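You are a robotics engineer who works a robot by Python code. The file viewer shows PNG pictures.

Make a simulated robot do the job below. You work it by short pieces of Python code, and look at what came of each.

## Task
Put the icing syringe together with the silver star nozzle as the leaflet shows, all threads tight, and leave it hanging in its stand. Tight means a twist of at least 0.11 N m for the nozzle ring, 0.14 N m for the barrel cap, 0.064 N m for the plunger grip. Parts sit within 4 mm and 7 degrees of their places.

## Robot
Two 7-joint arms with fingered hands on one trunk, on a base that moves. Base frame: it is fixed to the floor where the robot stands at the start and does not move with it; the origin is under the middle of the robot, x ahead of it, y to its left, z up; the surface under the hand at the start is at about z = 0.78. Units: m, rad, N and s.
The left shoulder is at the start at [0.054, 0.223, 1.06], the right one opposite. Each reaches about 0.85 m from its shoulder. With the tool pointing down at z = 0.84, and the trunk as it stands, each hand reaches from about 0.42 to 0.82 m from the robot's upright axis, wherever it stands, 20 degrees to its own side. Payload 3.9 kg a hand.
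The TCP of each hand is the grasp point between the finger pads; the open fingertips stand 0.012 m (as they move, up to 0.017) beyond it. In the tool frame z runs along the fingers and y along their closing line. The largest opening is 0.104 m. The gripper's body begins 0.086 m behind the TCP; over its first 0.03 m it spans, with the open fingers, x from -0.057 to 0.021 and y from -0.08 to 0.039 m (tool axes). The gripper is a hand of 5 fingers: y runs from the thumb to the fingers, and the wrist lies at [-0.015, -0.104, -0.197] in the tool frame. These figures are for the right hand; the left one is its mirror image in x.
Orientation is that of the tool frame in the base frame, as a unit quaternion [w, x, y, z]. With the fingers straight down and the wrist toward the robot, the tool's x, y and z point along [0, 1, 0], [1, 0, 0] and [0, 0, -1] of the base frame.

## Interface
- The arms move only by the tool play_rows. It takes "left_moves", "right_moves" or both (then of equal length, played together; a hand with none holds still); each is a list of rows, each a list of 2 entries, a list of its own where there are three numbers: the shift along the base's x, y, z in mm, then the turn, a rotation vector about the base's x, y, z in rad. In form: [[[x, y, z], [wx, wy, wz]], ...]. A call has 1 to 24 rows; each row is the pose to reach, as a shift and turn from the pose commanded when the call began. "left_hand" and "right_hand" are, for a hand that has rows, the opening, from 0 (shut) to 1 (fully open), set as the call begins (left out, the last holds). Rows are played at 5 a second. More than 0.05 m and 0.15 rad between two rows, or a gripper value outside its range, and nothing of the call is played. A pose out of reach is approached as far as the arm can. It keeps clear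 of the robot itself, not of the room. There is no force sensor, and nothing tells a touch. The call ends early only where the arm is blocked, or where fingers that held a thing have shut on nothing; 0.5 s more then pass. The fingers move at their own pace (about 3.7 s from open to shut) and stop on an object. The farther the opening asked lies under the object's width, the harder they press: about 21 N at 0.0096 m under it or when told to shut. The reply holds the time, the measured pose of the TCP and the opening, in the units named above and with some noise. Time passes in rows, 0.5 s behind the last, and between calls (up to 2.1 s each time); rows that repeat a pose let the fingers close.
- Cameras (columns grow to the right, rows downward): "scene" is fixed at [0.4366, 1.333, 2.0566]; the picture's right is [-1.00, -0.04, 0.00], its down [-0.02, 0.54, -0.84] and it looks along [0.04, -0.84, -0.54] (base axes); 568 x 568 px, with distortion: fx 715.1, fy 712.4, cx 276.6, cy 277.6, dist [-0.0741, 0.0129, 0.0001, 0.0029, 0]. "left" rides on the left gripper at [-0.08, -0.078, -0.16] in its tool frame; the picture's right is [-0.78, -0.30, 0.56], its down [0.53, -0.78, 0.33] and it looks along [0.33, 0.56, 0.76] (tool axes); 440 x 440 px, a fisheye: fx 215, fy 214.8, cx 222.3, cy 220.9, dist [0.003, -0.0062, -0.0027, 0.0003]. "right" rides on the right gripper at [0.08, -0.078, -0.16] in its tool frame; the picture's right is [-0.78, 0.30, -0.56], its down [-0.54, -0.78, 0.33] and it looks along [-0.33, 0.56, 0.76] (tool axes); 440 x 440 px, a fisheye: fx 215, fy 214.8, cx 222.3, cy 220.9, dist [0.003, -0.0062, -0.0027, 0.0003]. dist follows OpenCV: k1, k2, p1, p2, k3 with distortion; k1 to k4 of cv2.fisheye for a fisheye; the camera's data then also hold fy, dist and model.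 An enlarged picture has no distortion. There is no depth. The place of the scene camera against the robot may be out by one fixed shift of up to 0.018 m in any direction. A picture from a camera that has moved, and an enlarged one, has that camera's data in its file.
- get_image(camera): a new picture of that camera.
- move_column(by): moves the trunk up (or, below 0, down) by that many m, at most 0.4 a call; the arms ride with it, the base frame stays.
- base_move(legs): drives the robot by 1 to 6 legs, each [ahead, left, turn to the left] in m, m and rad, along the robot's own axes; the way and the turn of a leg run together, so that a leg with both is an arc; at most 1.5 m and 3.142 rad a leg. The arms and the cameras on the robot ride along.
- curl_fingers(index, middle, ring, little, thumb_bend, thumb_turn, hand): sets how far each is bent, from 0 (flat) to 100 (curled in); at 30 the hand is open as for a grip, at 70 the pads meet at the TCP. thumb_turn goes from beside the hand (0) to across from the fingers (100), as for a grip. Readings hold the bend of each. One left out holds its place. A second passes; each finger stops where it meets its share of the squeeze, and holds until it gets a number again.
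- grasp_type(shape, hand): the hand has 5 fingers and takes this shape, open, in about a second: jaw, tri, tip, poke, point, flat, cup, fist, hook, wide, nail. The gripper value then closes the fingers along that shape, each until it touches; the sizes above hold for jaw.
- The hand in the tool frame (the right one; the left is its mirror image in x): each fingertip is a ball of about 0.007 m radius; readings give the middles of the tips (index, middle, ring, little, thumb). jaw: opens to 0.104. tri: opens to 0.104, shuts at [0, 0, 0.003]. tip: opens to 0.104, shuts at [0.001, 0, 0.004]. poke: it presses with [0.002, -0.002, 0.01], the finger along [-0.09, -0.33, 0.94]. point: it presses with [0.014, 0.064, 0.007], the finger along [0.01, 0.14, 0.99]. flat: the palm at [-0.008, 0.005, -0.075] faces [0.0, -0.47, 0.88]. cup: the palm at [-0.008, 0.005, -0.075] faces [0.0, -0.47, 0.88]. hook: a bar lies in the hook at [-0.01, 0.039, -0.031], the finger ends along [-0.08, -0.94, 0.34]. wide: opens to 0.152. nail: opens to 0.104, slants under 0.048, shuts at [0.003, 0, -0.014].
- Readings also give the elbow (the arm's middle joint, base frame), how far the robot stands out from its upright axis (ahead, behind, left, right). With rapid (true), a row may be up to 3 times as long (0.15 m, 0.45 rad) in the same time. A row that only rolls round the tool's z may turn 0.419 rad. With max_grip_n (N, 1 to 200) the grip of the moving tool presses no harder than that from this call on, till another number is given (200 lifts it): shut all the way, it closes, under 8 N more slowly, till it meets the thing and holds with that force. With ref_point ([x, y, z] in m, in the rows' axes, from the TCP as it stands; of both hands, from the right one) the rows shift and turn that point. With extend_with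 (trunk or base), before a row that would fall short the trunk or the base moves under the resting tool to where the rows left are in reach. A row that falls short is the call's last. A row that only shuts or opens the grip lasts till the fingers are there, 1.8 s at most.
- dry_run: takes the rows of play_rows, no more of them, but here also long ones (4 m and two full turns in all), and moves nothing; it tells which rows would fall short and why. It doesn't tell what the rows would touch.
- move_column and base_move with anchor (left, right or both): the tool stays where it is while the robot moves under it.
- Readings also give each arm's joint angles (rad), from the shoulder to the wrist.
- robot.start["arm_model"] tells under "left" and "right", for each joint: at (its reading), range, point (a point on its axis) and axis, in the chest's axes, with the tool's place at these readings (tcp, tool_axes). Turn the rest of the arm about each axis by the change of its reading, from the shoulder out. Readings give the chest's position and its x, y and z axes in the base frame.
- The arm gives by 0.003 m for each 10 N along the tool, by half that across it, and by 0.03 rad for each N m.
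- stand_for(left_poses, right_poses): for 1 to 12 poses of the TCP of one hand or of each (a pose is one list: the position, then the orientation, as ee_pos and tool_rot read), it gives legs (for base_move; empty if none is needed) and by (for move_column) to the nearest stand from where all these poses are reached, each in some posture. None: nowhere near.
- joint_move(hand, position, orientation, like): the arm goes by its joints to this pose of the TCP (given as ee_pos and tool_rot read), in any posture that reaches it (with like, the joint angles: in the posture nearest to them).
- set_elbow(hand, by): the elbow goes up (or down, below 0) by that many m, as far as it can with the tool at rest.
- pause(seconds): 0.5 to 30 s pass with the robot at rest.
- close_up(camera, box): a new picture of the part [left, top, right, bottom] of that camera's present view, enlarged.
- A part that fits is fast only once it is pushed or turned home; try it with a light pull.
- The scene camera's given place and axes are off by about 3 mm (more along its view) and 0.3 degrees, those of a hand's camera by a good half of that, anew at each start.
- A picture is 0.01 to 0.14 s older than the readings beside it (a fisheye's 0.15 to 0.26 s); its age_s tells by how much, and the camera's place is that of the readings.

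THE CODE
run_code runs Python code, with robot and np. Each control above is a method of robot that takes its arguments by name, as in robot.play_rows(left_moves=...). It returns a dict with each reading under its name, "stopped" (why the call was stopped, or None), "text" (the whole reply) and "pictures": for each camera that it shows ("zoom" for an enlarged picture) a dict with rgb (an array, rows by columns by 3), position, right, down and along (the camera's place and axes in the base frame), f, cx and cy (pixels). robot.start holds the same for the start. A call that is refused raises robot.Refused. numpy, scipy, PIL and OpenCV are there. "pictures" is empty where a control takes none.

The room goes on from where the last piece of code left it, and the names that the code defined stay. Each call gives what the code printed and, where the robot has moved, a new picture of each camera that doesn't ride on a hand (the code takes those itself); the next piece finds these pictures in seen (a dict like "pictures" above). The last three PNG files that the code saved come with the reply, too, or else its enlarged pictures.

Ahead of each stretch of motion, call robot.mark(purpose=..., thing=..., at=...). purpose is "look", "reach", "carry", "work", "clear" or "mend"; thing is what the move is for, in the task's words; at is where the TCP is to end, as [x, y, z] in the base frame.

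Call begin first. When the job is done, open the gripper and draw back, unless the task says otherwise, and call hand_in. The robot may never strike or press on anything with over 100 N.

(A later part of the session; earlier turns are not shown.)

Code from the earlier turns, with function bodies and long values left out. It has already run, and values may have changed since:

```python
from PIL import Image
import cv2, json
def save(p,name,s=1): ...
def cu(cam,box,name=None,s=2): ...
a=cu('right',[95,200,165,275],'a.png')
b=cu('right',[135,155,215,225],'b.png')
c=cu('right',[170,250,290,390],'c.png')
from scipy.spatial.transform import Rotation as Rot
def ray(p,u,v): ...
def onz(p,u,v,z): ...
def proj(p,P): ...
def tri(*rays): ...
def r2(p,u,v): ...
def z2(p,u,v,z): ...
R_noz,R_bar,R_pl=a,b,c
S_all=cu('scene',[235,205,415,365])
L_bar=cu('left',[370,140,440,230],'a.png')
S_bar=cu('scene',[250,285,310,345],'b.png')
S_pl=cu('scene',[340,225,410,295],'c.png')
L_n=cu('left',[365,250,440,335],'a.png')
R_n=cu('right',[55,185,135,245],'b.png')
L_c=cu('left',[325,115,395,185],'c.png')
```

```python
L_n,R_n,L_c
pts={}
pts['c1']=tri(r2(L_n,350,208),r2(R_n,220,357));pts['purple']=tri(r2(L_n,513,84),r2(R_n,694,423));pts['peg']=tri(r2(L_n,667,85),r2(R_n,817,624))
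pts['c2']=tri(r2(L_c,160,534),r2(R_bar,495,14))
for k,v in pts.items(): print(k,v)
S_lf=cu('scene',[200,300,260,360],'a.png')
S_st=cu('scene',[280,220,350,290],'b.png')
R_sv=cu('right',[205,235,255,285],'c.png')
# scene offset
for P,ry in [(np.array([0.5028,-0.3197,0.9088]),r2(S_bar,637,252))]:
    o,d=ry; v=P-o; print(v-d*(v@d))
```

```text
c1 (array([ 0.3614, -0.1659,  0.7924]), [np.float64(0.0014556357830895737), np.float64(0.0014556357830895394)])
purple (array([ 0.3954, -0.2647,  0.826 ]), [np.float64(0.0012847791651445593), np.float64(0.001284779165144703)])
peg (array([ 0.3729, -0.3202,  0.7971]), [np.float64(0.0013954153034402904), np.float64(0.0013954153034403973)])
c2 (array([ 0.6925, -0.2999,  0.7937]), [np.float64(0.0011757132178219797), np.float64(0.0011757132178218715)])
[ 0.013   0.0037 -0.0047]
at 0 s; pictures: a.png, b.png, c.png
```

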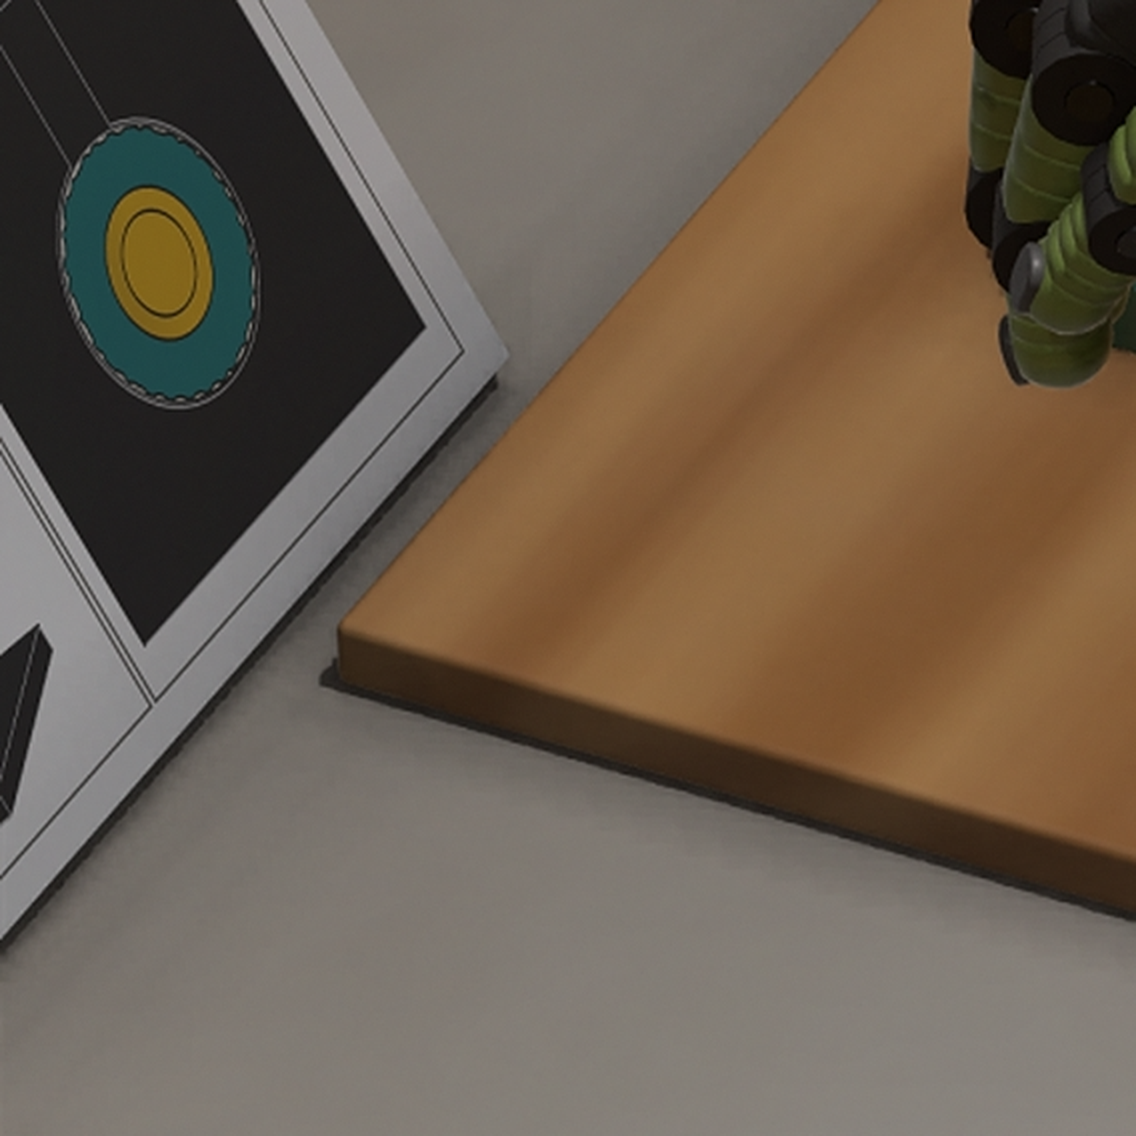

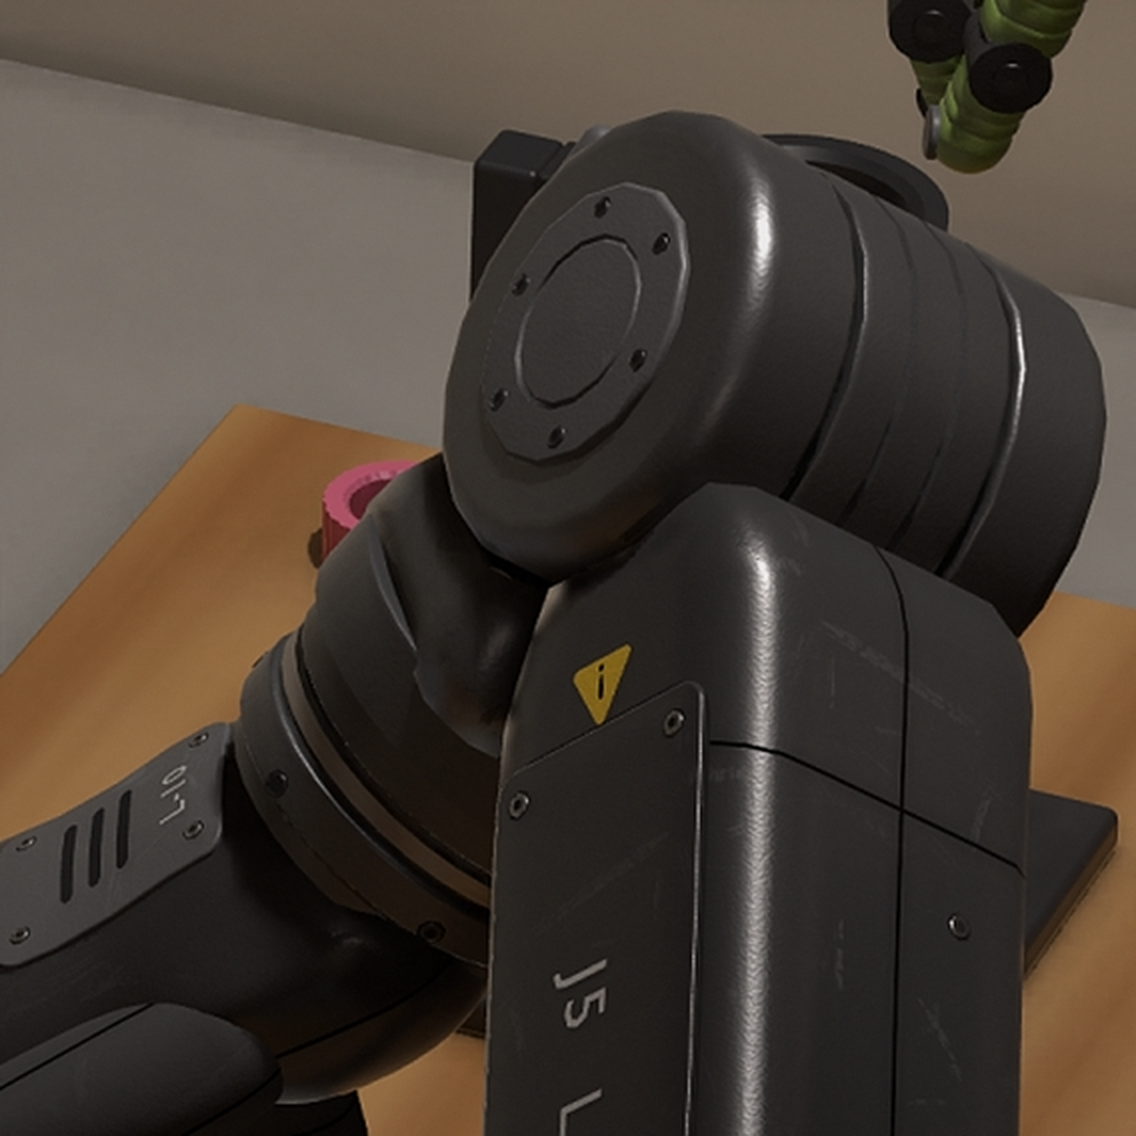

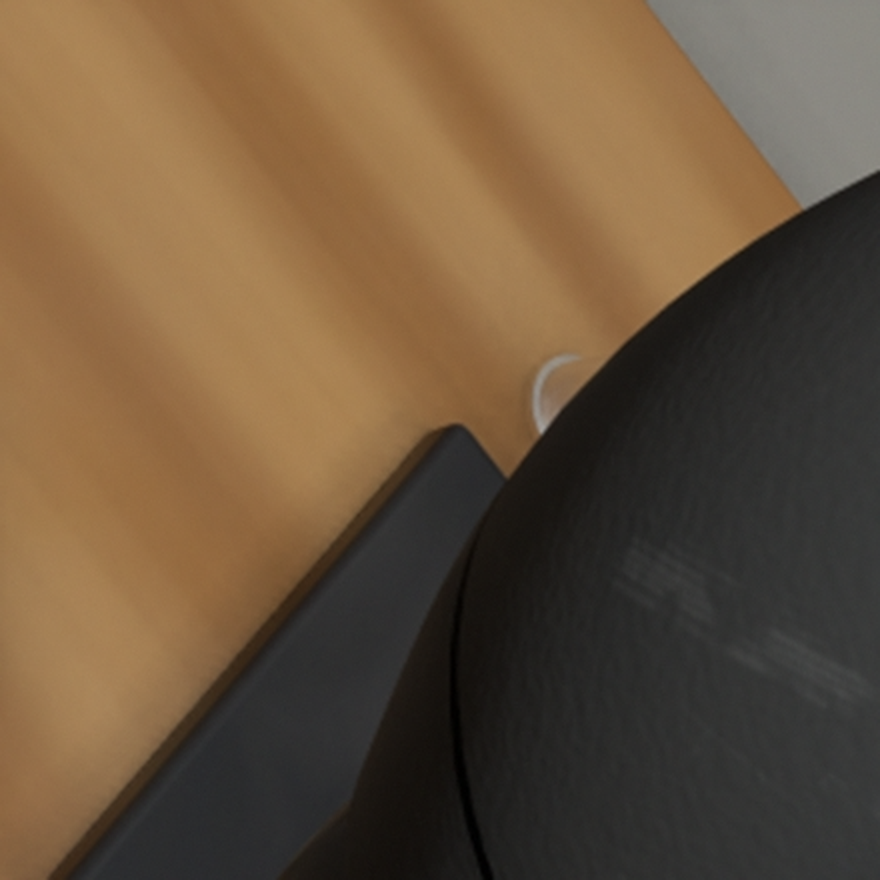

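```python
ZB=0.792
for P,ry in [(np.array([0.5028,-0.3197,0.9088]),r2(S_bar,637,252)),(pts['c2'][0],r2(S_lf,338,627))]:
    o,d=ry; v=P-o; print(v-d*(v@d))
SOFF=np.array([0.013,0.0037,-0.0047])
def sc(p):
    q=dict(p); q['position']=np.array(p['position'])+SOFF; return q
print('silver edge',z2(R_sv,570,402,ZB+.002))
print('stand base corners',z2(R_sv,457,425,ZB+.008),z2(R_pl,300,202,ZB+.008),z2(R_pl,436,364,ZB+.008),z2(sc(S_st),1117,810,ZB+.008))
print('board corners',z2(sc(S_st),236,405,ZB),z2(sc(S_pl),870,692,ZB),z2(R_pl,398,733,ZB))
print('ring',z2(sc(S_st),385,497,ZB+.018))
print('grip',z2(sc(S_pl),335,990,ZB+.015))
print('plunger',z2(sc(S_pl),607,648,ZB+.012),z2(R_pl,436,596,ZB+.012), tri(r2(sc(S_pl),650,168),r2(R_pl,602,667)))
print('blue',z2(R_noz,643,645,ZB))
# sizes from the scene cam
def size(p,P,px): return px/2/p['f']*((np.array(P)-p['position'])@p['along'])
B=np.array([0.5028,-0.3197,0.88])
print('barrel d',size(S_bar,B,298),'flange',size(S_bar,B-[0,0,.07],378),'neck',size(S_bar,B,147),'spigot',size(S_bar,B,89),'thread',size(S_bar,B-[0,0,.08],298))
def zat(p,xy,u,v):
    o,d=r2(p,u,v); t=((np.array(xy)-o[:2])@d[:2])/(d[:2]@d[:2]); return (o+t*d)
for nm,v in [('tip',252),('necktop',288),('cone top',338),('shoulder',407),('flange top',762),('flange bot',785),('bottom',862)]:
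    print(nm,zat(sc(S_bar),B[:2],636,v))
print('piston d',size(S_pl,[.21,-.66,.8],187),'rod',size(S_pl,[.21,-.66,.87],41),'thr',size(S_pl,[.21,-.66,.93],29),'grip',size(S_pl,[.28,-.53,.8],166))
for nm,v in [('tip',165),('shoulder',212),('pist top',648),('bottom',692)]:
    print(nm,zat(sc(S_pl),[.21,-.662],620,v))
print('stand post top',[z2(sc(S_st),520,152,z) for z in (.95,.97,.99)])
```

```text
[ 0.013   0.0037 -0.0047]
[ 0.013  0.005 -0.004]
silver edge [ 0.483  -0.6094  0.794 ]
stand base corners [ 0.4634 -0.5844  0.8   ] [ 0.3442 -0.5365  0.8   ] [ 0.3015 -0.6454  0.8   ] [ 0.3    -0.6513  0.8   ]
board corners [ 0.4824 -0.8196  0.792 ] [ 0.1503 -0.685   0.792 ] [ 0.1509 -0.6818  0.792 ]
ring [ 0.4498 -0.7519  0.81  ]
grip [ 0.2682 -0.5466  0.807 ]
plunger [ 0.2053 -0.6804  0.804 ] [ 0.2057 -0.6764  0.804 ] (array([ 0.206 , -0.6705,  0.922 ]), [np.float64(0.0006474827602427651), np.float64(0.0006474827602427929)])
blue [ 0.3498 -0.3748  0.792 ]
barrel d 0.04485501675895547 flange 0.05796428657383351 neck 0.02212646799854515 spigot 0.013396296951500124 thread 0.0458169549724618
tip [ 0.503  -0.3197  0.9088]
necktop [ 0.503  -0.3197  0.9023]
cone top [ 0.5029 -0.3197  0.8931]
shoulder [ 0.5028 -0.3197  0.8805]
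flange top [ 0.5025 -0.3197  0.8139]
flange bot [ 0.5025 -0.3197  0.8095]
bottom [ 0.5024 -0.3197  0.7948]
piston d 0.03801110594076565 rod 0.008198799409042857 thr 0.005717191111380691 grip 0.03221180562189141
tip [ 0.2135 -0.6624  0.9273]
shoulder [ 0.2127 -0.6623  0.9167]
pist top [ 0.205  -0.6614  0.8158]
bottom [ 0.2042 -0.6613  0.8054]
stand post top [array([ 0.425 , -0.6497,  0.95  ]), array([ 0.4254, -0.6137,  0.97  ]), array([ 0.4259, -0.5776,  0.99  ])]
at 0 s; pictures: none, as the robot has not moved
```

```python
RF=robot.get_image(camera='right')['pictures']['right']; LF=robot.get_image(camera='left')['pictures']['left']; SF=robot.get_image(camera='scene')['pictures']['scene']
def ortho(p,z,x0,x1,y0,y1,res):
    xs=np.arange(x1,x0,-res); ys=np.arange(y1,y0,-res)
    X,Y=np.meshgrid(xs,ys,indexing='ij')
    uv=proj(p,np.stack([X.ravel(),Y.ravel(),np.full(X.size,z)],1)).astype(np.float32)
    im=cv2.remap(np.asarray(p['rgb']).astype(np.uint8),uv[:,0].reshape(X.shape),uv[:,1].reshape(X.shape),cv2.INTER_CUBIC)
    im=(255*(im/255.)**0.6).astype(np.uint8).copy()
    for x in np.arange(np.ceil(x0*5)/5,x1,0.2):
        r=int((x1-x)/res); cv2.line(im,(0,r),(im.shape[1],r),(0,255,255),1); cv2.putText(im,'x%.1f'%x,(2,r-2),0,.45,(255,255,0),1)
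    for y in np.arange(np.ceil(y0*5)/5,y1,0.2):
        c=int((y1-y)/res); cv2.line(im,(c,0),(c,im.shape[0]),(0,255,255),1); cv2.putText(im,'y%.1f'%y,(c+2,12),0,.45,(255,255,0),1)
    return im
Image.fromarray(ortho(RF,0,-.9,.9,-1.3,.6,.002)).save('a.png')
Image.fromarray(ortho(LF,0,-.9,.9,-1.3,.6,.002)).save('b.png')
p=cu('scene',[280,270,568,558]); p2=dict(p); p2['rgb']=255*(p['rgb']/255.)**.6; save(p2,'c.png',2)
```

```text
at 0 s; pictures: a.png, b.png, c.png
```

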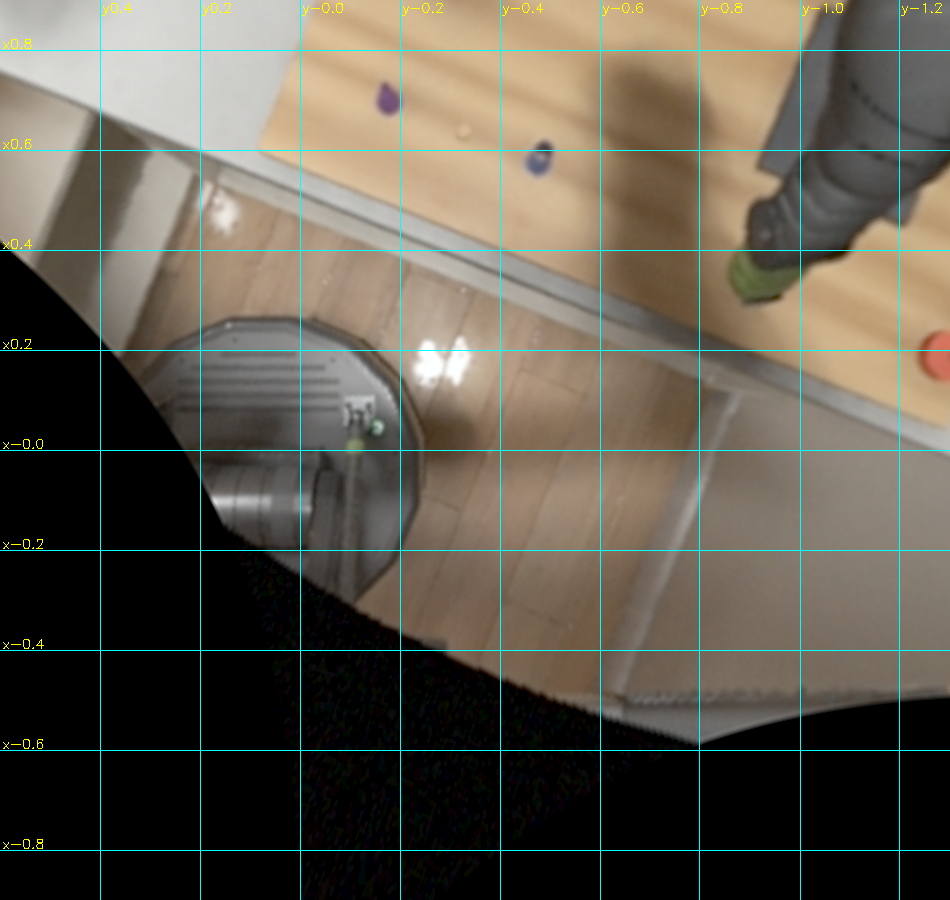

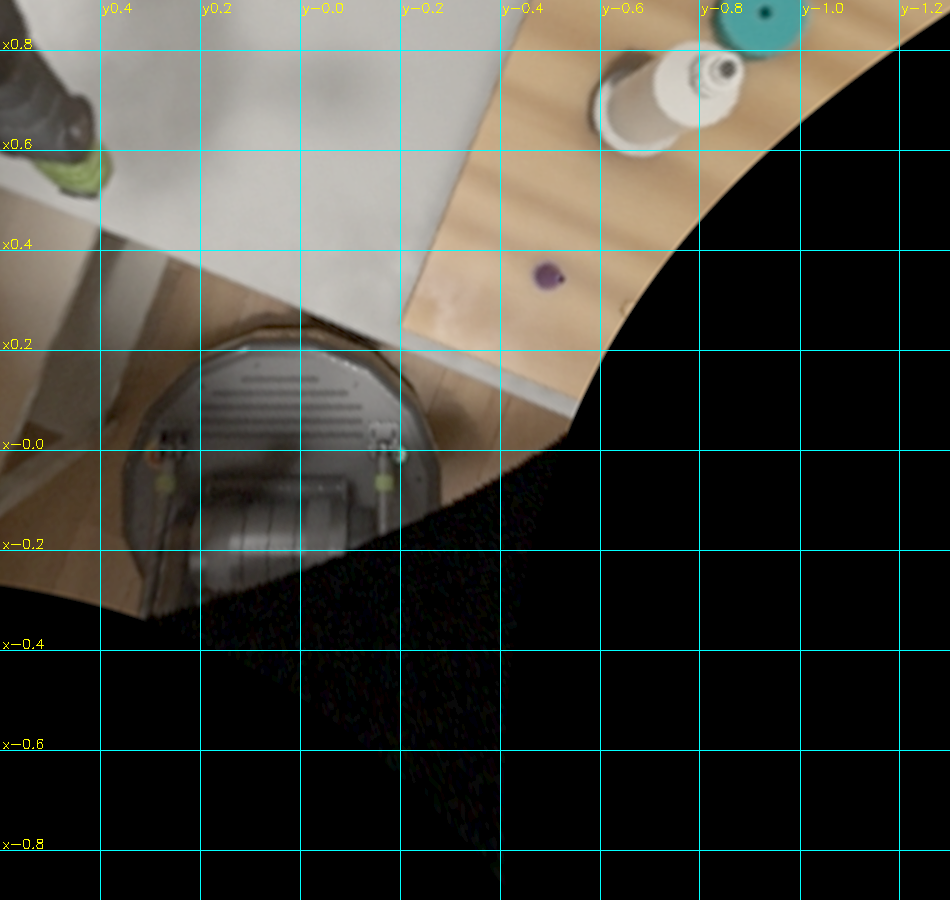

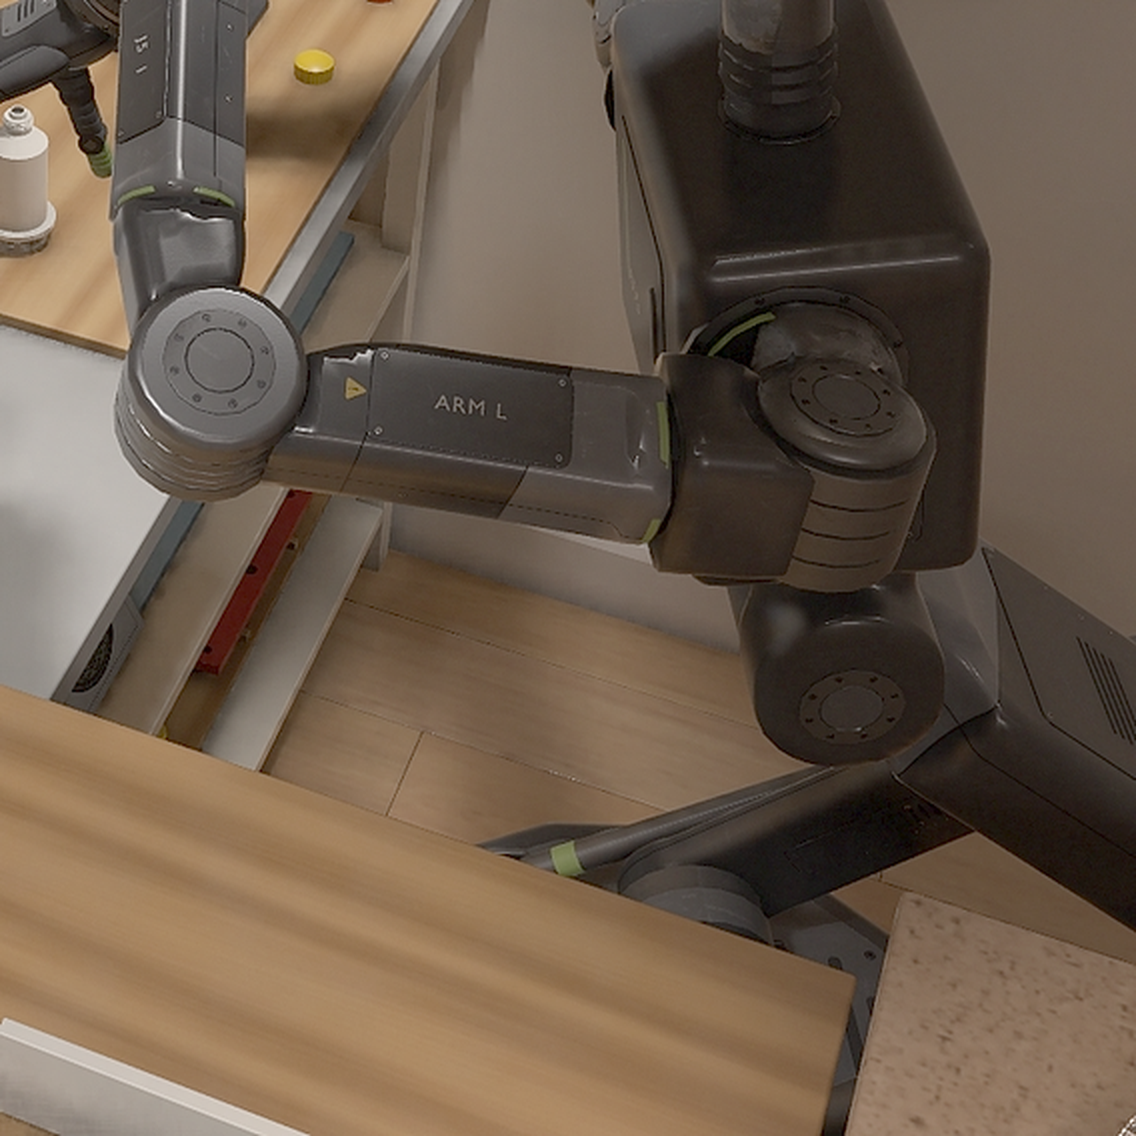

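```python
from scipy.optimize import least_squares
AM=robot.start['arm_model']
TH=np.radians(-22.0); U=np.array([np.cos(TH),np.sin(TH),0]); V=np.array([-np.sin(TH),np.cos(TH),0]); Z=np.array([0,0,1.])
def uv(P): P=np.array(list(P)+[0]*(3-len(P)),float); return np.array([P@U,P@V,P[2]])
def W(u,v,z): return u*U+v*V+z*Z
def rod(a,t):
    K=np.array([[0,-a[2],a[1]],[a[2],0,-a[0]],[-a[1],a[0],0]]); return np.eye(3)+np.sin(t)*K+(1-np.cos(t))*K@K
_A={h:[np.array(a)/np.linalg.norm(a) for a in AM[h]['axis']] for h in AM}; _P={h:np.array(AM[h]['point']) for h in AM}
def fk(h,q,chest):
    m=AM[h]; R=chest[1].copy(); t=chest[0].copy(); J=[]; AX=[]
    for i in range(7):
        p=_P[h][i]; J.append(R@p+t); AX.append(R@_A[h][i])
        Ri=rod(_A[h][i],q[i]-m['at'][i]); t=t+R@(p-Ri@p); R=R@Ri
    return R@np.array(m['tcp'])+t, R@np.array(m['tool_axes']).T, np.array(J), np.array(AX)
def chest_of(r): return (np.array(r['chest position']),np.array(r['chest axes']).T)
def Rq(q): return Rot.from_quat([q[1],q[2],q[3],q[0]]).as_matrix()
def qR(R): x,y,z,w=Rot.from_matrix(R).as_quat(); return [float(w),float(x),float(y),float(z)]
st=robot.start
for h in ('left','right'):
    p,R,J,_=fk(h,st[h+'_joint angles'],chest_of(st)); print(p,R.round(3).tolist(),J[3]); print('tool frame j7,j6',(J[6]-p)@R,(J[5]-p)@R)
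def Rz(a): return rod(Z,a)
def down(yaw_uv):  # tool down, y axis heading (deg, in uv)
    return Rz(np.radians(yaw_uv)+TH)@np.array([[0,1,0],[1,0,0],[0,0,-1.]]).T
def side(head_uv,pitch,flip=False): # left hand from the side
    hdg=Rz(np.radians(head_uv)+TH)@np.array([1,0,0.]); p=np.radians(pitch)
    up=-Z if flip else Z
    z=hdg*np.cos(p)-up*np.sin(p); y=np.cross(up,hdg); x=np.cross(y,z); return np.stack([x,y,z],1)
def ik(h,P,R,chest,q0,it=60,mid=0.0):
    lo,hi=np.array(AM[h]['range']).T; q=np.array(q0,float)
    for k in range(it):
        p,Rm,J,AX=fk(h,q,chest)
        e=np.r_[P-p,0.3*Rot.from_matrix(R@Rm.T).as_rotvec()]
        Jm=np.vstack([np.cross(AX,p-J).T,0.3*AX.T])
        Ji=Jm.T@np.linalg.inv(Jm@Jm.T+1e-4*np.eye(6))
        s=(2*q-lo-hi)/(hi-lo); g=-0.15*s**7-mid*s
        dq=Ji@e+(np.eye(7)-Ji@Jm)@g*(k<it-8)
        dq*=min(1,0.3/max(1e-9,np.abs(dq).max())); q=np.clip(q+dq,lo+.03,hi-.03)
    p,Rm,J,AX=fk(h,q,chest)
    return q,np.linalg.norm(np.r_[P-p,0.3*Rot.from_matrix(R@Rm.T).as_rotvec()]),J
def chest_at(u,v,hd,dz):
    a=np.radians(hd)+TH; pit=0.156*(1-dz/0.208)
    return (W(u,v,1.065+dz)+Rz(a)@np.array([0.0155,0,0]),Rz(a)@rod(np.array([0,1.,0]),pit))
for z in (.75,.85,.95): print('cork',uv(onz(SF,509,499,z)),uv(onz(SF,567,514,z)),'counter',uv(onz(SF,497,519,z)),uv(onz(SF,72,376,z)))
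print('table corners',uv(z2(sc(S_all),1098,358,.78)),uv(z2(sc(S_all),122,147,.78)))
print('leaflet',uv(tri(r2(LF,641,24),r2(RF,548,211))[0]),uv(tri(r2(LF,319,183),r2(RF,382,49))[0]),uv(tri(r2(LF,741,279),r2(RF,396,332))[0]),uv(tri(r2(LF,434,370),r2(RF,256,163))[0]))
p=cu('scene',[325,135,435,245]); p2=dict(p); p2['rgb']=255*(p['rgb']/255.)**.7; save(p2,'c.png',2); S_hand=p
```

```text
[ 0.4978 -0.0697  1.0404] [[-0.001, 1.0, -0.0], [1.0, 0.001, -0.002], [-0.002, -0.0, -1.0]] [0.3802 0.2121 1.0935]
tool frame j7,j6 [ 0.015  -0.0713 -0.1533] [ 0.015  -0.1044 -0.1972]
[ 0.2916 -0.3909  1.1046] [[0.0, 1.0, -0.001], [1.0, -0.0, -0.004], [-0.004, -0.001, -1.0]] [ 0.0663 -0.5519  1.0662]
tool frame j7,j6 [-0.015  -0.0713 -0.1533] [-0.015  -0.1044 -0.1973]
cork [-0.1294  0.1956  0.75  ] [-0.2574  0.1865  0.75  ] counter [-0.1146  0.2636  0.75  ] [1.0525 0.2629 0.75  ]
cork [-0.1268  0.2877  0.85  ] [-0.2449  0.2794  0.85  ] counter [-0.113   0.3506  0.85  ] [0.9647 0.3499 0.85  ]
cork [-0.1241  0.3799  0.95  ] [-0.2325  0.3722  0.95  ] counter [-0.1115  0.4375  0.95  ] [0.8769 0.4368 0.95  ]
table corners [ 0.3819 -0.72    0.78  ] [ 0.9782 -0.7173  0.78  ]
leaflet [ 0.9056 -0.0962  1.051 ] [0.9024 0.3084 1.0538] [ 0.766  -0.097   0.7951] [0.7695 0.3217 0.7885]
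at 0 s; pictures: c.png
```

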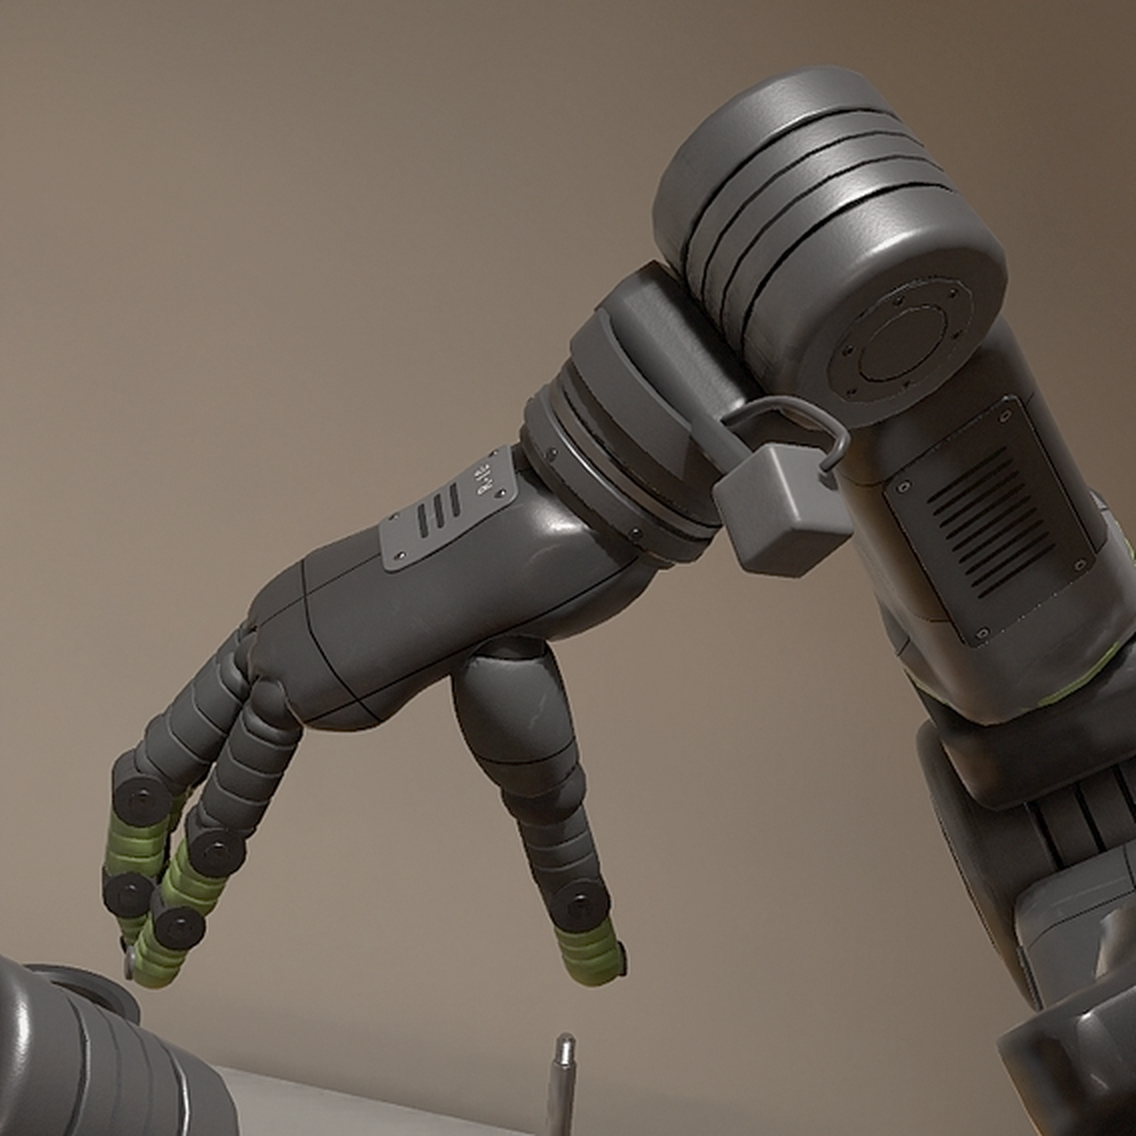

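```python
import time
qL0=np.array(st['left_joint angles']); qR0=np.array(st['right_joint angles'])
def yawrange(h,P,ch,y0,q0):
    q,e,J=ik(h,P,down(y0),ch,q0,80,0.02)
    if e>2e-3: return None
    out=[y0,y0]; vmin=uv(J[3])[1]; 
    for i,s in enumerate((-1,1)):
        qq=q.copy(); y=y0
        while abs(y-y0)<150:
            y+=s*15; qq,e,J=ik(h,P,down(y),ch,qq,25,0.02)
            if e>2e-3: break
            out[i]=y; vmin=min(vmin,uv(J[3])[1])
    return out,round(float(vmin),2)
t0=time.time()
for (u_,v_,hd,dz) in [(0.03,-0.1,-22,0),(0.03,-0.1,-22,0.15),(0.05,-0.15,-22,0.15),(0.05,-0.15,-12,0.15),(0.06,-0.2,-15,0.15)]:
    ch=chest_at(u_,v_,hd,dz); print('==',u_,v_,hd,dz)
    qs=[1.2,0.8,-0.3,1.4,1.2,-1.5,1.0]
    for nm,h,P,y0 in [('L nozzle','left',(0.676,-0.383,.812),-45),('L barrel','left',(0.586,-0.108,.93),-45),('R nozzle','right',(0.676,-0.383,.812),0),('R ring','right',(0.699,-0.528,.805),0),('R barrel','right',(0.586,-0.108,.9),20),('R cap','right',(0.677,-0.16,.805),20),('R plunger','right',(0.445,-0.55,.9),0),('R stand','right',(0.567,-0.429,.97),0),('R stand hi','right',(0.567,-0.429,1.12),0)]:
        print(nm,yawrange(h,W(*P),ch,y0,qL0 if h=='left' else qR0))
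print(time.time()-t0)
```

```text
== 0.03 -0.1 -22 0
L nozzle ([-75, 0], -0.11)
L barrel ([-165, 105], 0.04)
R nozzle None
R ring None
R barrel None
R cap None
R plunger ([-75, 90], -0.63)
R stand None
R stand hi None
== 0.03 -0.1 -22 0.15
L nozzle ([-45, -15], -0.13)
L barrel ([-195, 90], 0.06)
R nozzle None
R ring None
R barrel None
R cap None
R plunger ([-75, 135], -0.61)
R stand None
R stand hi None
== 0.05 -0.15 -22 0.15
L nozzle ([-90, 15], -0.14)
L barrel ([-195, 75], 0.08)
R nozzle None
R ring None
R barrel None
R cap None
R plunger ([-75, 150], -0.66)
R stand None
R stand hi None
== 0.05 -0.15 -12 0.15
L nozzle ([-60, -15], -0.11)
L barrel ([-195, 90], 0.06)
R nozzle None
R ring None
R barrel None
R cap None
R plunger ([-60, 150], -0.68)
R stand ([0, 30], -0.62)
R stand hi ([-15, 75], -0.63)
== 0.06 -0.2 -15 0.15
L nozzle ([-90, 30], -0.19)
L barrel ([-195, 90], 0.06)
R nozzle None
R ring None
R barrel None
R cap None
R plunger ([-60, 150], -0.73)
R stand None
R stand hi None
2.0100560188293457
at 0 s; pictures: none, as the robot has not moved
```

```python
rng=np.random.default_rng(0)
def ikall(h,P,R,ch,n=30):
    lo,hi=np.array(AM[h]['range']).T; out=[]
    for k in range(n):
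        q,e,J=ik(h,P,R,ch,lo+(hi-lo)*rng.uniform(.1,.9,7),80)
        if e<1e-3: out.append((q,J))
    return out
ch=chest_at(0.05,-0.12,-20,0.1)
for q,J in ikall('right',W(0.586,-0.108,.9),down(20),ch): print(q.round(2),uv(J[3]).round(2))
print(ik('right',W(0.586,-0.108,.9),down(20),ch,qR0,200)[:2])
print()
for q,J in ikall('left',W(0.586,-0.108,.845),side(-70,20),ch): print(q.round(2),uv(J[3]).round(2))
```

```text
[ 1.75 -0.1  -1.9   1.4   1.15 -0.84  1.07] [ 0.35 -0.41  1.19]
[ 1.61 -0.07 -1.73  1.4  -2.11  0.98 -2.17] [ 0.35 -0.42  1.15]
[ 1.65 -0.07 -1.78  1.4  -2.08  0.94 -2.14] [ 0.35 -0.42  1.16]
[ 1.64 -0.07 -1.77  1.4  -2.09  0.95 -2.15] [ 0.35 -0.42  1.16]
[ 1.15 -0.12 -1.17  1.4   0.6  -1.35  0.61] [ 0.32 -0.39  1.01]
[ 1.18 -0.11 -1.21  1.4   0.63 -1.33  0.63] [ 0.32 -0.39  1.02]
[ 1.76 -0.1  -1.91  1.4  -1.99  0.84 -2.07] [ 0.35 -0.41  1.19]
[ 1.2  -0.11 -1.23  1.4   0.66 -1.32  0.65] [ 0.32 -0.4   1.03]
[ 1.19 -0.11 -1.22  1.4   0.65 -1.32  0.64] [ 0.32 -0.4   1.03]
[ 1.57 -0.06 -1.68  1.4   1.   -1.02  0.95] [ 0.34 -0.42  1.13]
[ 1.66 -0.08 -1.79  1.4  -2.07  0.93 -2.13] [ 0.35 -0.41  1.16]
[ 1.6  -0.07 -1.72  1.4  -2.12  0.99 -2.17] [ 0.35 -0.42  1.14]
[ 1.15 -0.13 -1.16  1.4   0.6  -1.35  0.6 ] [ 0.31 -0.39  1.01]
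[ 1.27 -0.09 -1.31  1.4   0.72 -1.27  0.71] [ 0.33 -0.41  1.05]
[ 1.45 -0.06 -1.53  1.4   0.89 -1.13  0.86] [ 0.34 -0.42  1.1 ]
(array([-1.1219,  2.5356,  1.1867,  1.8276,  0.9387, -0.8844,  1.4457]), np.float64(0.36442522507691266))

[-0.09  0.62 -0.3   2.05 -0.18 -0.47  2.09] [0.22 0.26 0.89]
[-0.14  0.    0.16  2.05  0.61 -0.64  0.78] [0.13 0.09 0.84]
[-0.14  0.07  0.12  2.05  0.57 -0.6   0.88] [0.14 0.11 0.84]
[-0.08  0.65 -0.32  2.05 -0.23 -0.47  2.16] [0.22 0.26 0.9 ]
[ 0.3   1.01 -0.92  2.05  2.49  0.69 -0.19] [0.32 0.31 0.98]
[-0.14  0.04  0.14  2.05 -2.56  0.62 -2.3 ] [0.13 0.11 0.84]
[ 1.26  1.04 -2.1   2.05 -0.72 -1.03 -2.8 ] [0.42 0.28 1.08]
[ 0.72  1.1  -1.44  2.05  2.42  0.84  0.08] [0.37 0.3  1.03]
[-0.15  0.09  0.1   2.05  0.55 -0.59  0.91] [0.14 0.12 0.84]
[-0.1   0.61 -0.29  2.05 -0.17 -0.46  2.07] [0.21 0.25 0.89]
[ 0.38  1.04 -1.03  2.05  2.47  0.72 -0.12] [0.33 0.31 0.99]
[ 1.27  1.04 -2.11  2.05 -0.72 -1.03 -2.8 ] [0.43 0.27 1.08]
[-0.09  0.62 -0.3   2.05 -0.19 -0.47  2.1 ] [0.22 0.26 0.89]
[-0.14  0.05  0.13  2.05  0.58 -0.62  0.85] [0.13 0.11 0.84]
[-0.15  0.11  0.09  2.05  0.53 -0.58  0.95] [0.14 0.13 0.84]
[-0.14  0.07  0.11  2.05  0.56 -0.6   0.89] [0.14 0.11 0.84]
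[-0.09  0.62 -0.3   2.05 -0.18 -0.47  2.09] [0.22 0.26 0.89]
[-0.14  0.04  0.13  2.05 -2.56  0.62 -2.3 ] [0.13 0.11 0.84]
[ 0.55  1.08 -1.24  2.05  2.44  0.79 -0.01] [0.35 0.31 1.01]
[-0.14  0.04  0.13  2.05 -2.56  0.62 -2.3 ] [0.13 0.11 0.84]
at 0 s; pictures: none, as the robot has not moved
```

```python
qRn=np.array([1.45,0.1,-1.45,1.4,0.9,-1.2,0.8]); qLn=np.array([1.45,0.1,-1.45,1.4,0.9,-1.2,0.8])
for (u_,v_,hd,dz) in [(0.03,-0.1,-22,0),(0.04,-0.13,-22,0.0),(0.04,-0.13,-22,0.08),(0.04,-0.13,-30,0.08),(0.05,-0.15,-22,0.15),(0.05,-0.15,-12,0.08)]:
    ch=chest_at(u_,v_,hd,dz); print('==',u_,v_,hd,dz)
    for nm,h,P,y0 in [('L nozzle','left',(0.676,-0.383,.812),-45),('R nozzle','right',(0.676,-0.383,.812),0),('R ring','right',(0.699,-0.528,.805),0),('R barrel','right',(0.586,-0.108,.9),15),('R cap','right',(0.677,-0.16,.805),15),('R plunger','right',(0.445,-0.55,.9),0),('R stand','right',(0.567,-0.429,.97),0),('R stand hi','right',(0.567,-0.429,1.12),0)]:
        print(nm,yawrange(h,W(*P),ch,y0,qRn),end='; ')
    print()
```

```text
== 0.03 -0.1 -22 0
L nozzle ([-75, 0], -0.11); R nozzle ([-60, 30], -0.46); R ring None; R barrel ([-30, 90], -0.4); R cap ([-15, 45], -0.35); R plunger ([-150, 105], -0.64); R stand ([-105, 90], -0.57); R stand hi ([-90, 60], -0.54); 
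== 0.04 -0.13 -22 0.0
L nozzle ([-90, 15], -0.13); R nozzle ([-60, 45], -0.49); R ring ([-45, 0], -0.5); R barrel ([-15, 90], -0.41); R cap ([0, 45], -0.37); R plunger ([-150, 120], -0.67); R stand ([-105, 90], -0.6); R stand hi ([-90, 75], -0.57); 
== 0.04 -0.13 -22 0.08
L nozzle ([-90, 15], -0.14); R nozzle ([-60, 45], -0.48); R ring ([0, 0], -0.45); R barrel ([-15, 90], -0.41); R cap ([0, 30], -0.35); R plunger ([-150, 150], -0.67); R stand ([-120, 105], -0.6); R stand hi ([-90, 90], -0.59); 
== 0.04 -0.13 -30 0.08
L nozzle ([-105, 30], -0.16); R nozzle ([-30, 15], -0.44); R ring None; R barrel ([15, 60], -0.39); R cap None; R plunger ([-150, 120], -0.65); R stand ([-105, 90], -0.58); R stand hi ([-90, 75], -0.57); 
== 0.05 -0.15 -22 0.15
L nozzle ([-90, 15], -0.14); R nozzle ([-45, 30], -0.48); R ring None; R barrel ([-15, 75], -0.41); R cap None; R plunger ([-135, 150], -0.68); R stand ([-120, 120], -0.62); R stand hi ([-105, 105], -0.62); 
== 0.05 -0.15 -12 0.08
L nozzle ([-75, 0], -0.12); R nozzle ([-90, 75], -0.54); R ring ([-75, 30], -0.56); R barrel ([-45, 120], -0.44); R cap ([-30, 75], -0.41); R plunger ([-120, 150], -0.7); R stand ([-135, 120], -0.64); R stand hi ([-105, 105], -0.63);
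at 0 s; pictures: none, as the robot has not moved
```

```python
for (u_,v_,hd,dz) in [(0.08,-0.13,-15,0),(0.08,-0.13,-15,0.06),(0.09,-0.12,-18,0.0),(0.08,-0.12,-10,0.0),(0.09,-0.10,-15,0.0)]:
    ch=chest_at(u_,v_,hd,dz); print('==',u_,v_,hd,dz)
    for nm,h,P,y0 in [('L nozzle','left',(0.676,-0.383,.812),-45),('R nozzle','right',(0.676,-0.383,.812),0),('R ring','right',(0.699,-0.528,.805),0),('R barrel','right',(0.586,-0.108,.9),15),('R cap','right',(0.677,-0.16,.805),15),('R plunger','right',(0.445,-0.55,.9),0),('R stand','right',(0.567,-0.429,.97),0),('R stand hi','right',(0.567,-0.429,1.12),0)]:
        print(nm,yawrange(h,W(*P),ch,y0,qRn),end='; ')
    print()
    for hdg in (-50,-70,-90,-110):
        print(hdg,len(ikall('left',W(0.567,-0.429,.92),side(hdg,0),ch,6)),len(ikall('left',W(0.586,-0.108,.845),side(hdg,20),ch,6)),len(ikall('left',W(0.586,-0.2,1.03),side(hdg,20,True),ch,6)),end=' | ')
    print()
```

```text
== 0.08 -0.13 -15 0
L nozzle ([-90, 15], -0.12); R nozzle ([-105, 90], -0.55); R ring ([-90, 45], -0.58); R barrel ([-45, 120], -0.45); R cap ([-45, 90], -0.43); R plunger ([-135, 135], -0.68); R stand ([-120, 120], -0.64); R stand hi ([-90, 90], -0.61); 
-50 2 3 6 | -70 4 6 4 | -90 4 4 4 | -110 5 6 2 | 
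== 0.08 -0.13 -15 0.06
L nozzle ([-90, 15], -0.13); R nozzle ([-105, 75], -0.54); R ring ([-90, 45], -0.57); R barrel ([-45, 135], -0.45); R cap ([-45, 75], -0.42); R plunger ([-135, 150], -0.68); R stand ([-135, 120], -0.64); R stand hi ([-105, 105], -0.63); 
-50 2 3 5 | -70 2 5 3 | -90 5 4 3 | -110 5 5 2 | 
== 0.09 -0.12 -18 0.0
L nozzle ([-105, 15], -0.11); R nozzle ([-105, 75], -0.54); R ring ([-90, 45], -0.56); R barrel ([-45, 120], -0.45); R cap ([-45, 90], -0.43); R plunger ([-135, 135], -0.67); R stand ([-135, 120], -0.63); R stand hi ([-90, 90], -0.6); 
-50 2 4 5 | -70 3 4 3 | -90 4 6 2 | -110 4 5 0 | 
== 0.08 -0.12 -10 0.0
L nozzle ([-75, -15], -0.07); R nozzle ([-120, 90], -0.56); R ring ([-105, 60], -0.58); R barrel ([-75, 150], -0.46); R cap ([-75, 105], -0.44); R plunger ([-135, 120], -0.67); R stand ([-135, 120], -0.64); R stand hi ([-90, 90], -0.61); 
-50 3 4 5 | -70 3 5 5 | -90 1 5 4 | -110 5 6 4 | 
== 0.09 -0.1 -15 0.0
L nozzle ([-90, 0], -0.09); R nozzle ([-120, 90], -0.54); R ring ([-90, 45], -0.56); R barrel ([-75, 135], -0.45); R cap ([-60, 90], -0.43); R plunger ([-135, 120], -0.65); R stand ([-135, 120], -0.62); R stand hi ([-90, 90], -0.59); 
-50 2 2 4 | -70 4 2 4 | -90 2 6 6 | -110 5 4 5 |
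at 0 s; pictures: none, as the robot has not moved
```

```python
ch0=chest_of(st)
Rp=Rz(np.radians(15))@np.array([[0,1,0],[1,0,0],[0,0,-1.]]).T
Pp=np.array([0.50,-0.29,1.07])
q,e,J=ik('right',Pp,Rp,ch0,qRn,80,0.01); print(q,e,J[3]); qR1=q
for s in np.linspace(0,1,6):
    p,R,J,_=fk('right',qR0+(q-qR0)*s,ch0); print(p,J[3],R[:,2])
print(W(0.085,-0.11,0))
```

```text
[ 1.9492  1.0892 -1.1664  1.8136  1.5231 -1.5549  0.4729] 3.0988241368258146e-16 [ 0.2161 -0.5058  1.1044]
[ 0.2916 -0.3909  1.1046] [ 0.0663 -0.5519  1.0662] [-0.0009 -0.0035 -1.    ]
[ 0.3301 -0.3882  1.0888] [ 0.0867 -0.5501  1.042 ] [-0.0027  0.1217 -0.9925]
[ 0.3749 -0.3705  1.0759] [ 0.1196 -0.5443  1.0306] [-0.0137  0.1951 -0.9807]
[ 0.4208 -0.3412  1.0686] [ 0.1578 -0.5345  1.0369] [-0.0271  0.201  -0.9792]
[ 0.463  -0.3097  1.0666] [ 0.1928 -0.5214  1.0623] [-0.0268  0.1343 -0.9906]
[ 0.5  -0.29  1.07] [ 0.2161 -0.5058  1.1044] [ 0.  0. -1.]
[ 0.0376 -0.1338  0.    ]
at 0 s; pictures: none, as the robot has not moved
```

```python
LAST={}
def show(r,hs=('left','right')):
    LAST.update({k:v for k,v in r.items() if k not in('pictures',)})
    print('t',r.get('t'),'stopped',r['stopped'])
    for h in hs:
        R=Rq(r[h+'_tool_rot'])
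        print(h,'uv',uv(r[h+'_ee_pos']),'z',uv(R[:,2]).round(3),'y',uv(R[:,1]).round(3),'w',r[h+'_grip_width'],'q',r[h+'_joint angles'],'elb',uv(r[h+'_elbow']).round(3),'bend',r[h+'_bend'])
Pp=np.array([0.56,-0.30,1.07])
q,e,J=ik('right',Pp,Rp,ch0,[1.4,0.4,-0.8,1.5,1.0,-1.6,0.4],80,0.0); print(q,e,J[3])
robot.mark(purpose='reach',thing='nozzle ring',at=[float(x) for x in W(0.548,-0.545,1.07)])
r=robot.grasp_type(shape='tri',hand='right'); r=robot.grasp_type(shape='tri',hand='left'); print(r['text'])
r=robot.joint_move(hand='right',position=Pp.tolist(),orientation=qR(Rp),like=q.tolist()); show(r); print(r['stands out'])
```

```text
[ 1.933   0.9717 -1.1923  1.573   1.4709 -1.5119  0.3405] 3.2782334083148524e-16 [ 0.2483 -0.484   1.1079]
t: 1.8
left_ee_pos: [0.4997, -0.0713, 1.0393]
left_tool_rot: [-0.001, 0.707, 0.707, 0.0]
left_grip_width: 0.1019
left_shape: tri
left_bend: [31.0, 30.0, 92.0, 92.0, 30.0, 97.0]
left_fingertips: [[-0.0077, 0.0584, 0.0028], [0.0088, 0.0591, 0.0033], [0.0249, -0.0077, -0.0497], [0.0357, -0.0092, -0.0551], [0.0, -0.0594, 0.0023]]
left_joint angles: [1.801, 0.021, -1.082, 1.576, 0.949, -1.97, 1.281]
left_elbow: [0.3793, 0.2117, 1.0926]
right_ee_pos: [0.2936, -0.3923, 1.1036]
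right_tool_rot: [-0.001, 0.707, 0.707, -0.001]
right_grip_width: 0.1022
right_shape: tri
right_bend: [31.0, 30.0, 95.0, 96.0, 30.0, 97.0]
right_fingertips: [[0.0085, 0.058, 0.0032], [-0.0083, 0.0589, 0.0047], [-0.0249, -0.0073, -0.0555], [-0.0362, -0.0085, -0.0619], [-0.0004, -0.0598, 0.002]]
right_joint angles: [0.414, 1.534, 0.824, 2.166, 1.798, -1.95, 0.616]
right_elbow: [0.0673, -0.553, 1.0636]
trunk travel left (down, up): [-0.183, 0.208]
robot x, y, heading: [-0.0016, -0.0004, 0.002]
stands out: [0.575, 0.421, 0.285, 0.62]
chest position: [0.0154, -0.0034, 1.065]
chest axes: [[0.9879, 0.0004, -0.1551], [0.0, 1.0, 0.0023], [0.1551, -0.0023, 0.9879]]
t 6.2 stopped None
left uv [0.4901 0.1211 1.0394] z [-0.002  0.001 -1.   ] y [ 0.927  0.375 -0.001] w 0.1019 q [1.798, 0.019, -1.08, 1.58, 0.946, -1.974, 1.281] elb [0.272 0.34  1.094] bend [31.0, 30.0, 95.0, 96.0, 30.0, 97.0]
right uv [ 0.6317 -0.067   1.0688] z [-0.004 -0.001 -1.   ] y [ 0.796  0.606 -0.004] w 0.102 q [1.888, 0.962, -1.124, 1.58, 1.447, -1.546, 0.34] elb [ 0.413 -0.354  1.105] bend [31.0, 30.0, 95.0, 96.0, 30.0, 97.0]
[0.638, 0.42, 0.286, 0.558]
at 6 s; pictures: scene
```

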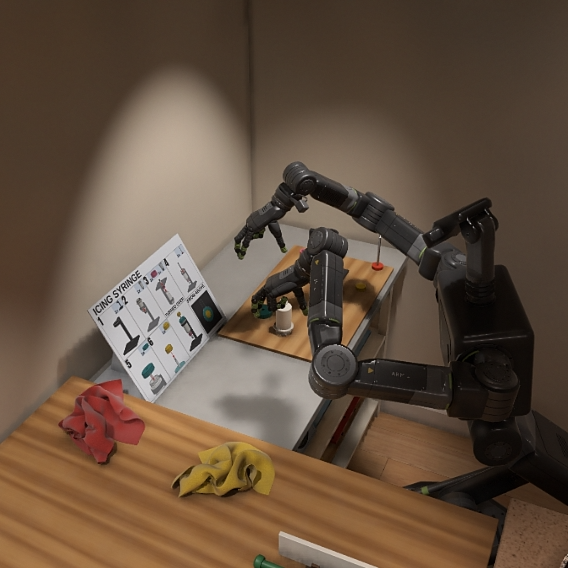

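```python
def look(cam,P,size,name=None,gam=1.0,full=None):
    # close-up centred on world point P, size in m
    f=full or robot.get_image(camera=cam)['pictures'][cam]
    ff=sc(f) if cam=='scene' else f
    c=proj(ff,P)[0]; d=np.linalg.norm(np.array(P)-f['position']); N=f['rgb'].shape[0]
    hw=max(6,size/d*f['f']/2)
    box=[max(0,c[0]-hw),max(0,c[1]-hw),min(N,c[0]+hw),min(N,c[1]+hw)]
    p=cu(cam,[round(x) for x in box])
    if cam=='scene': p=sc(p)
    if name:
        p2=dict(p); p2['rgb']=255*(p['rgb']/255.)**gam; save(p2,name,2)
    return p
RF1=robot.get_image(camera='right')['pictures']['right']; save(RF1,'a.png',2)
R1_bar=look('right',[0.503,-0.32,0.86],0.14,'b.png',full=RF1)
```

```text
at 6 s; pictures: a.png, b.png
```

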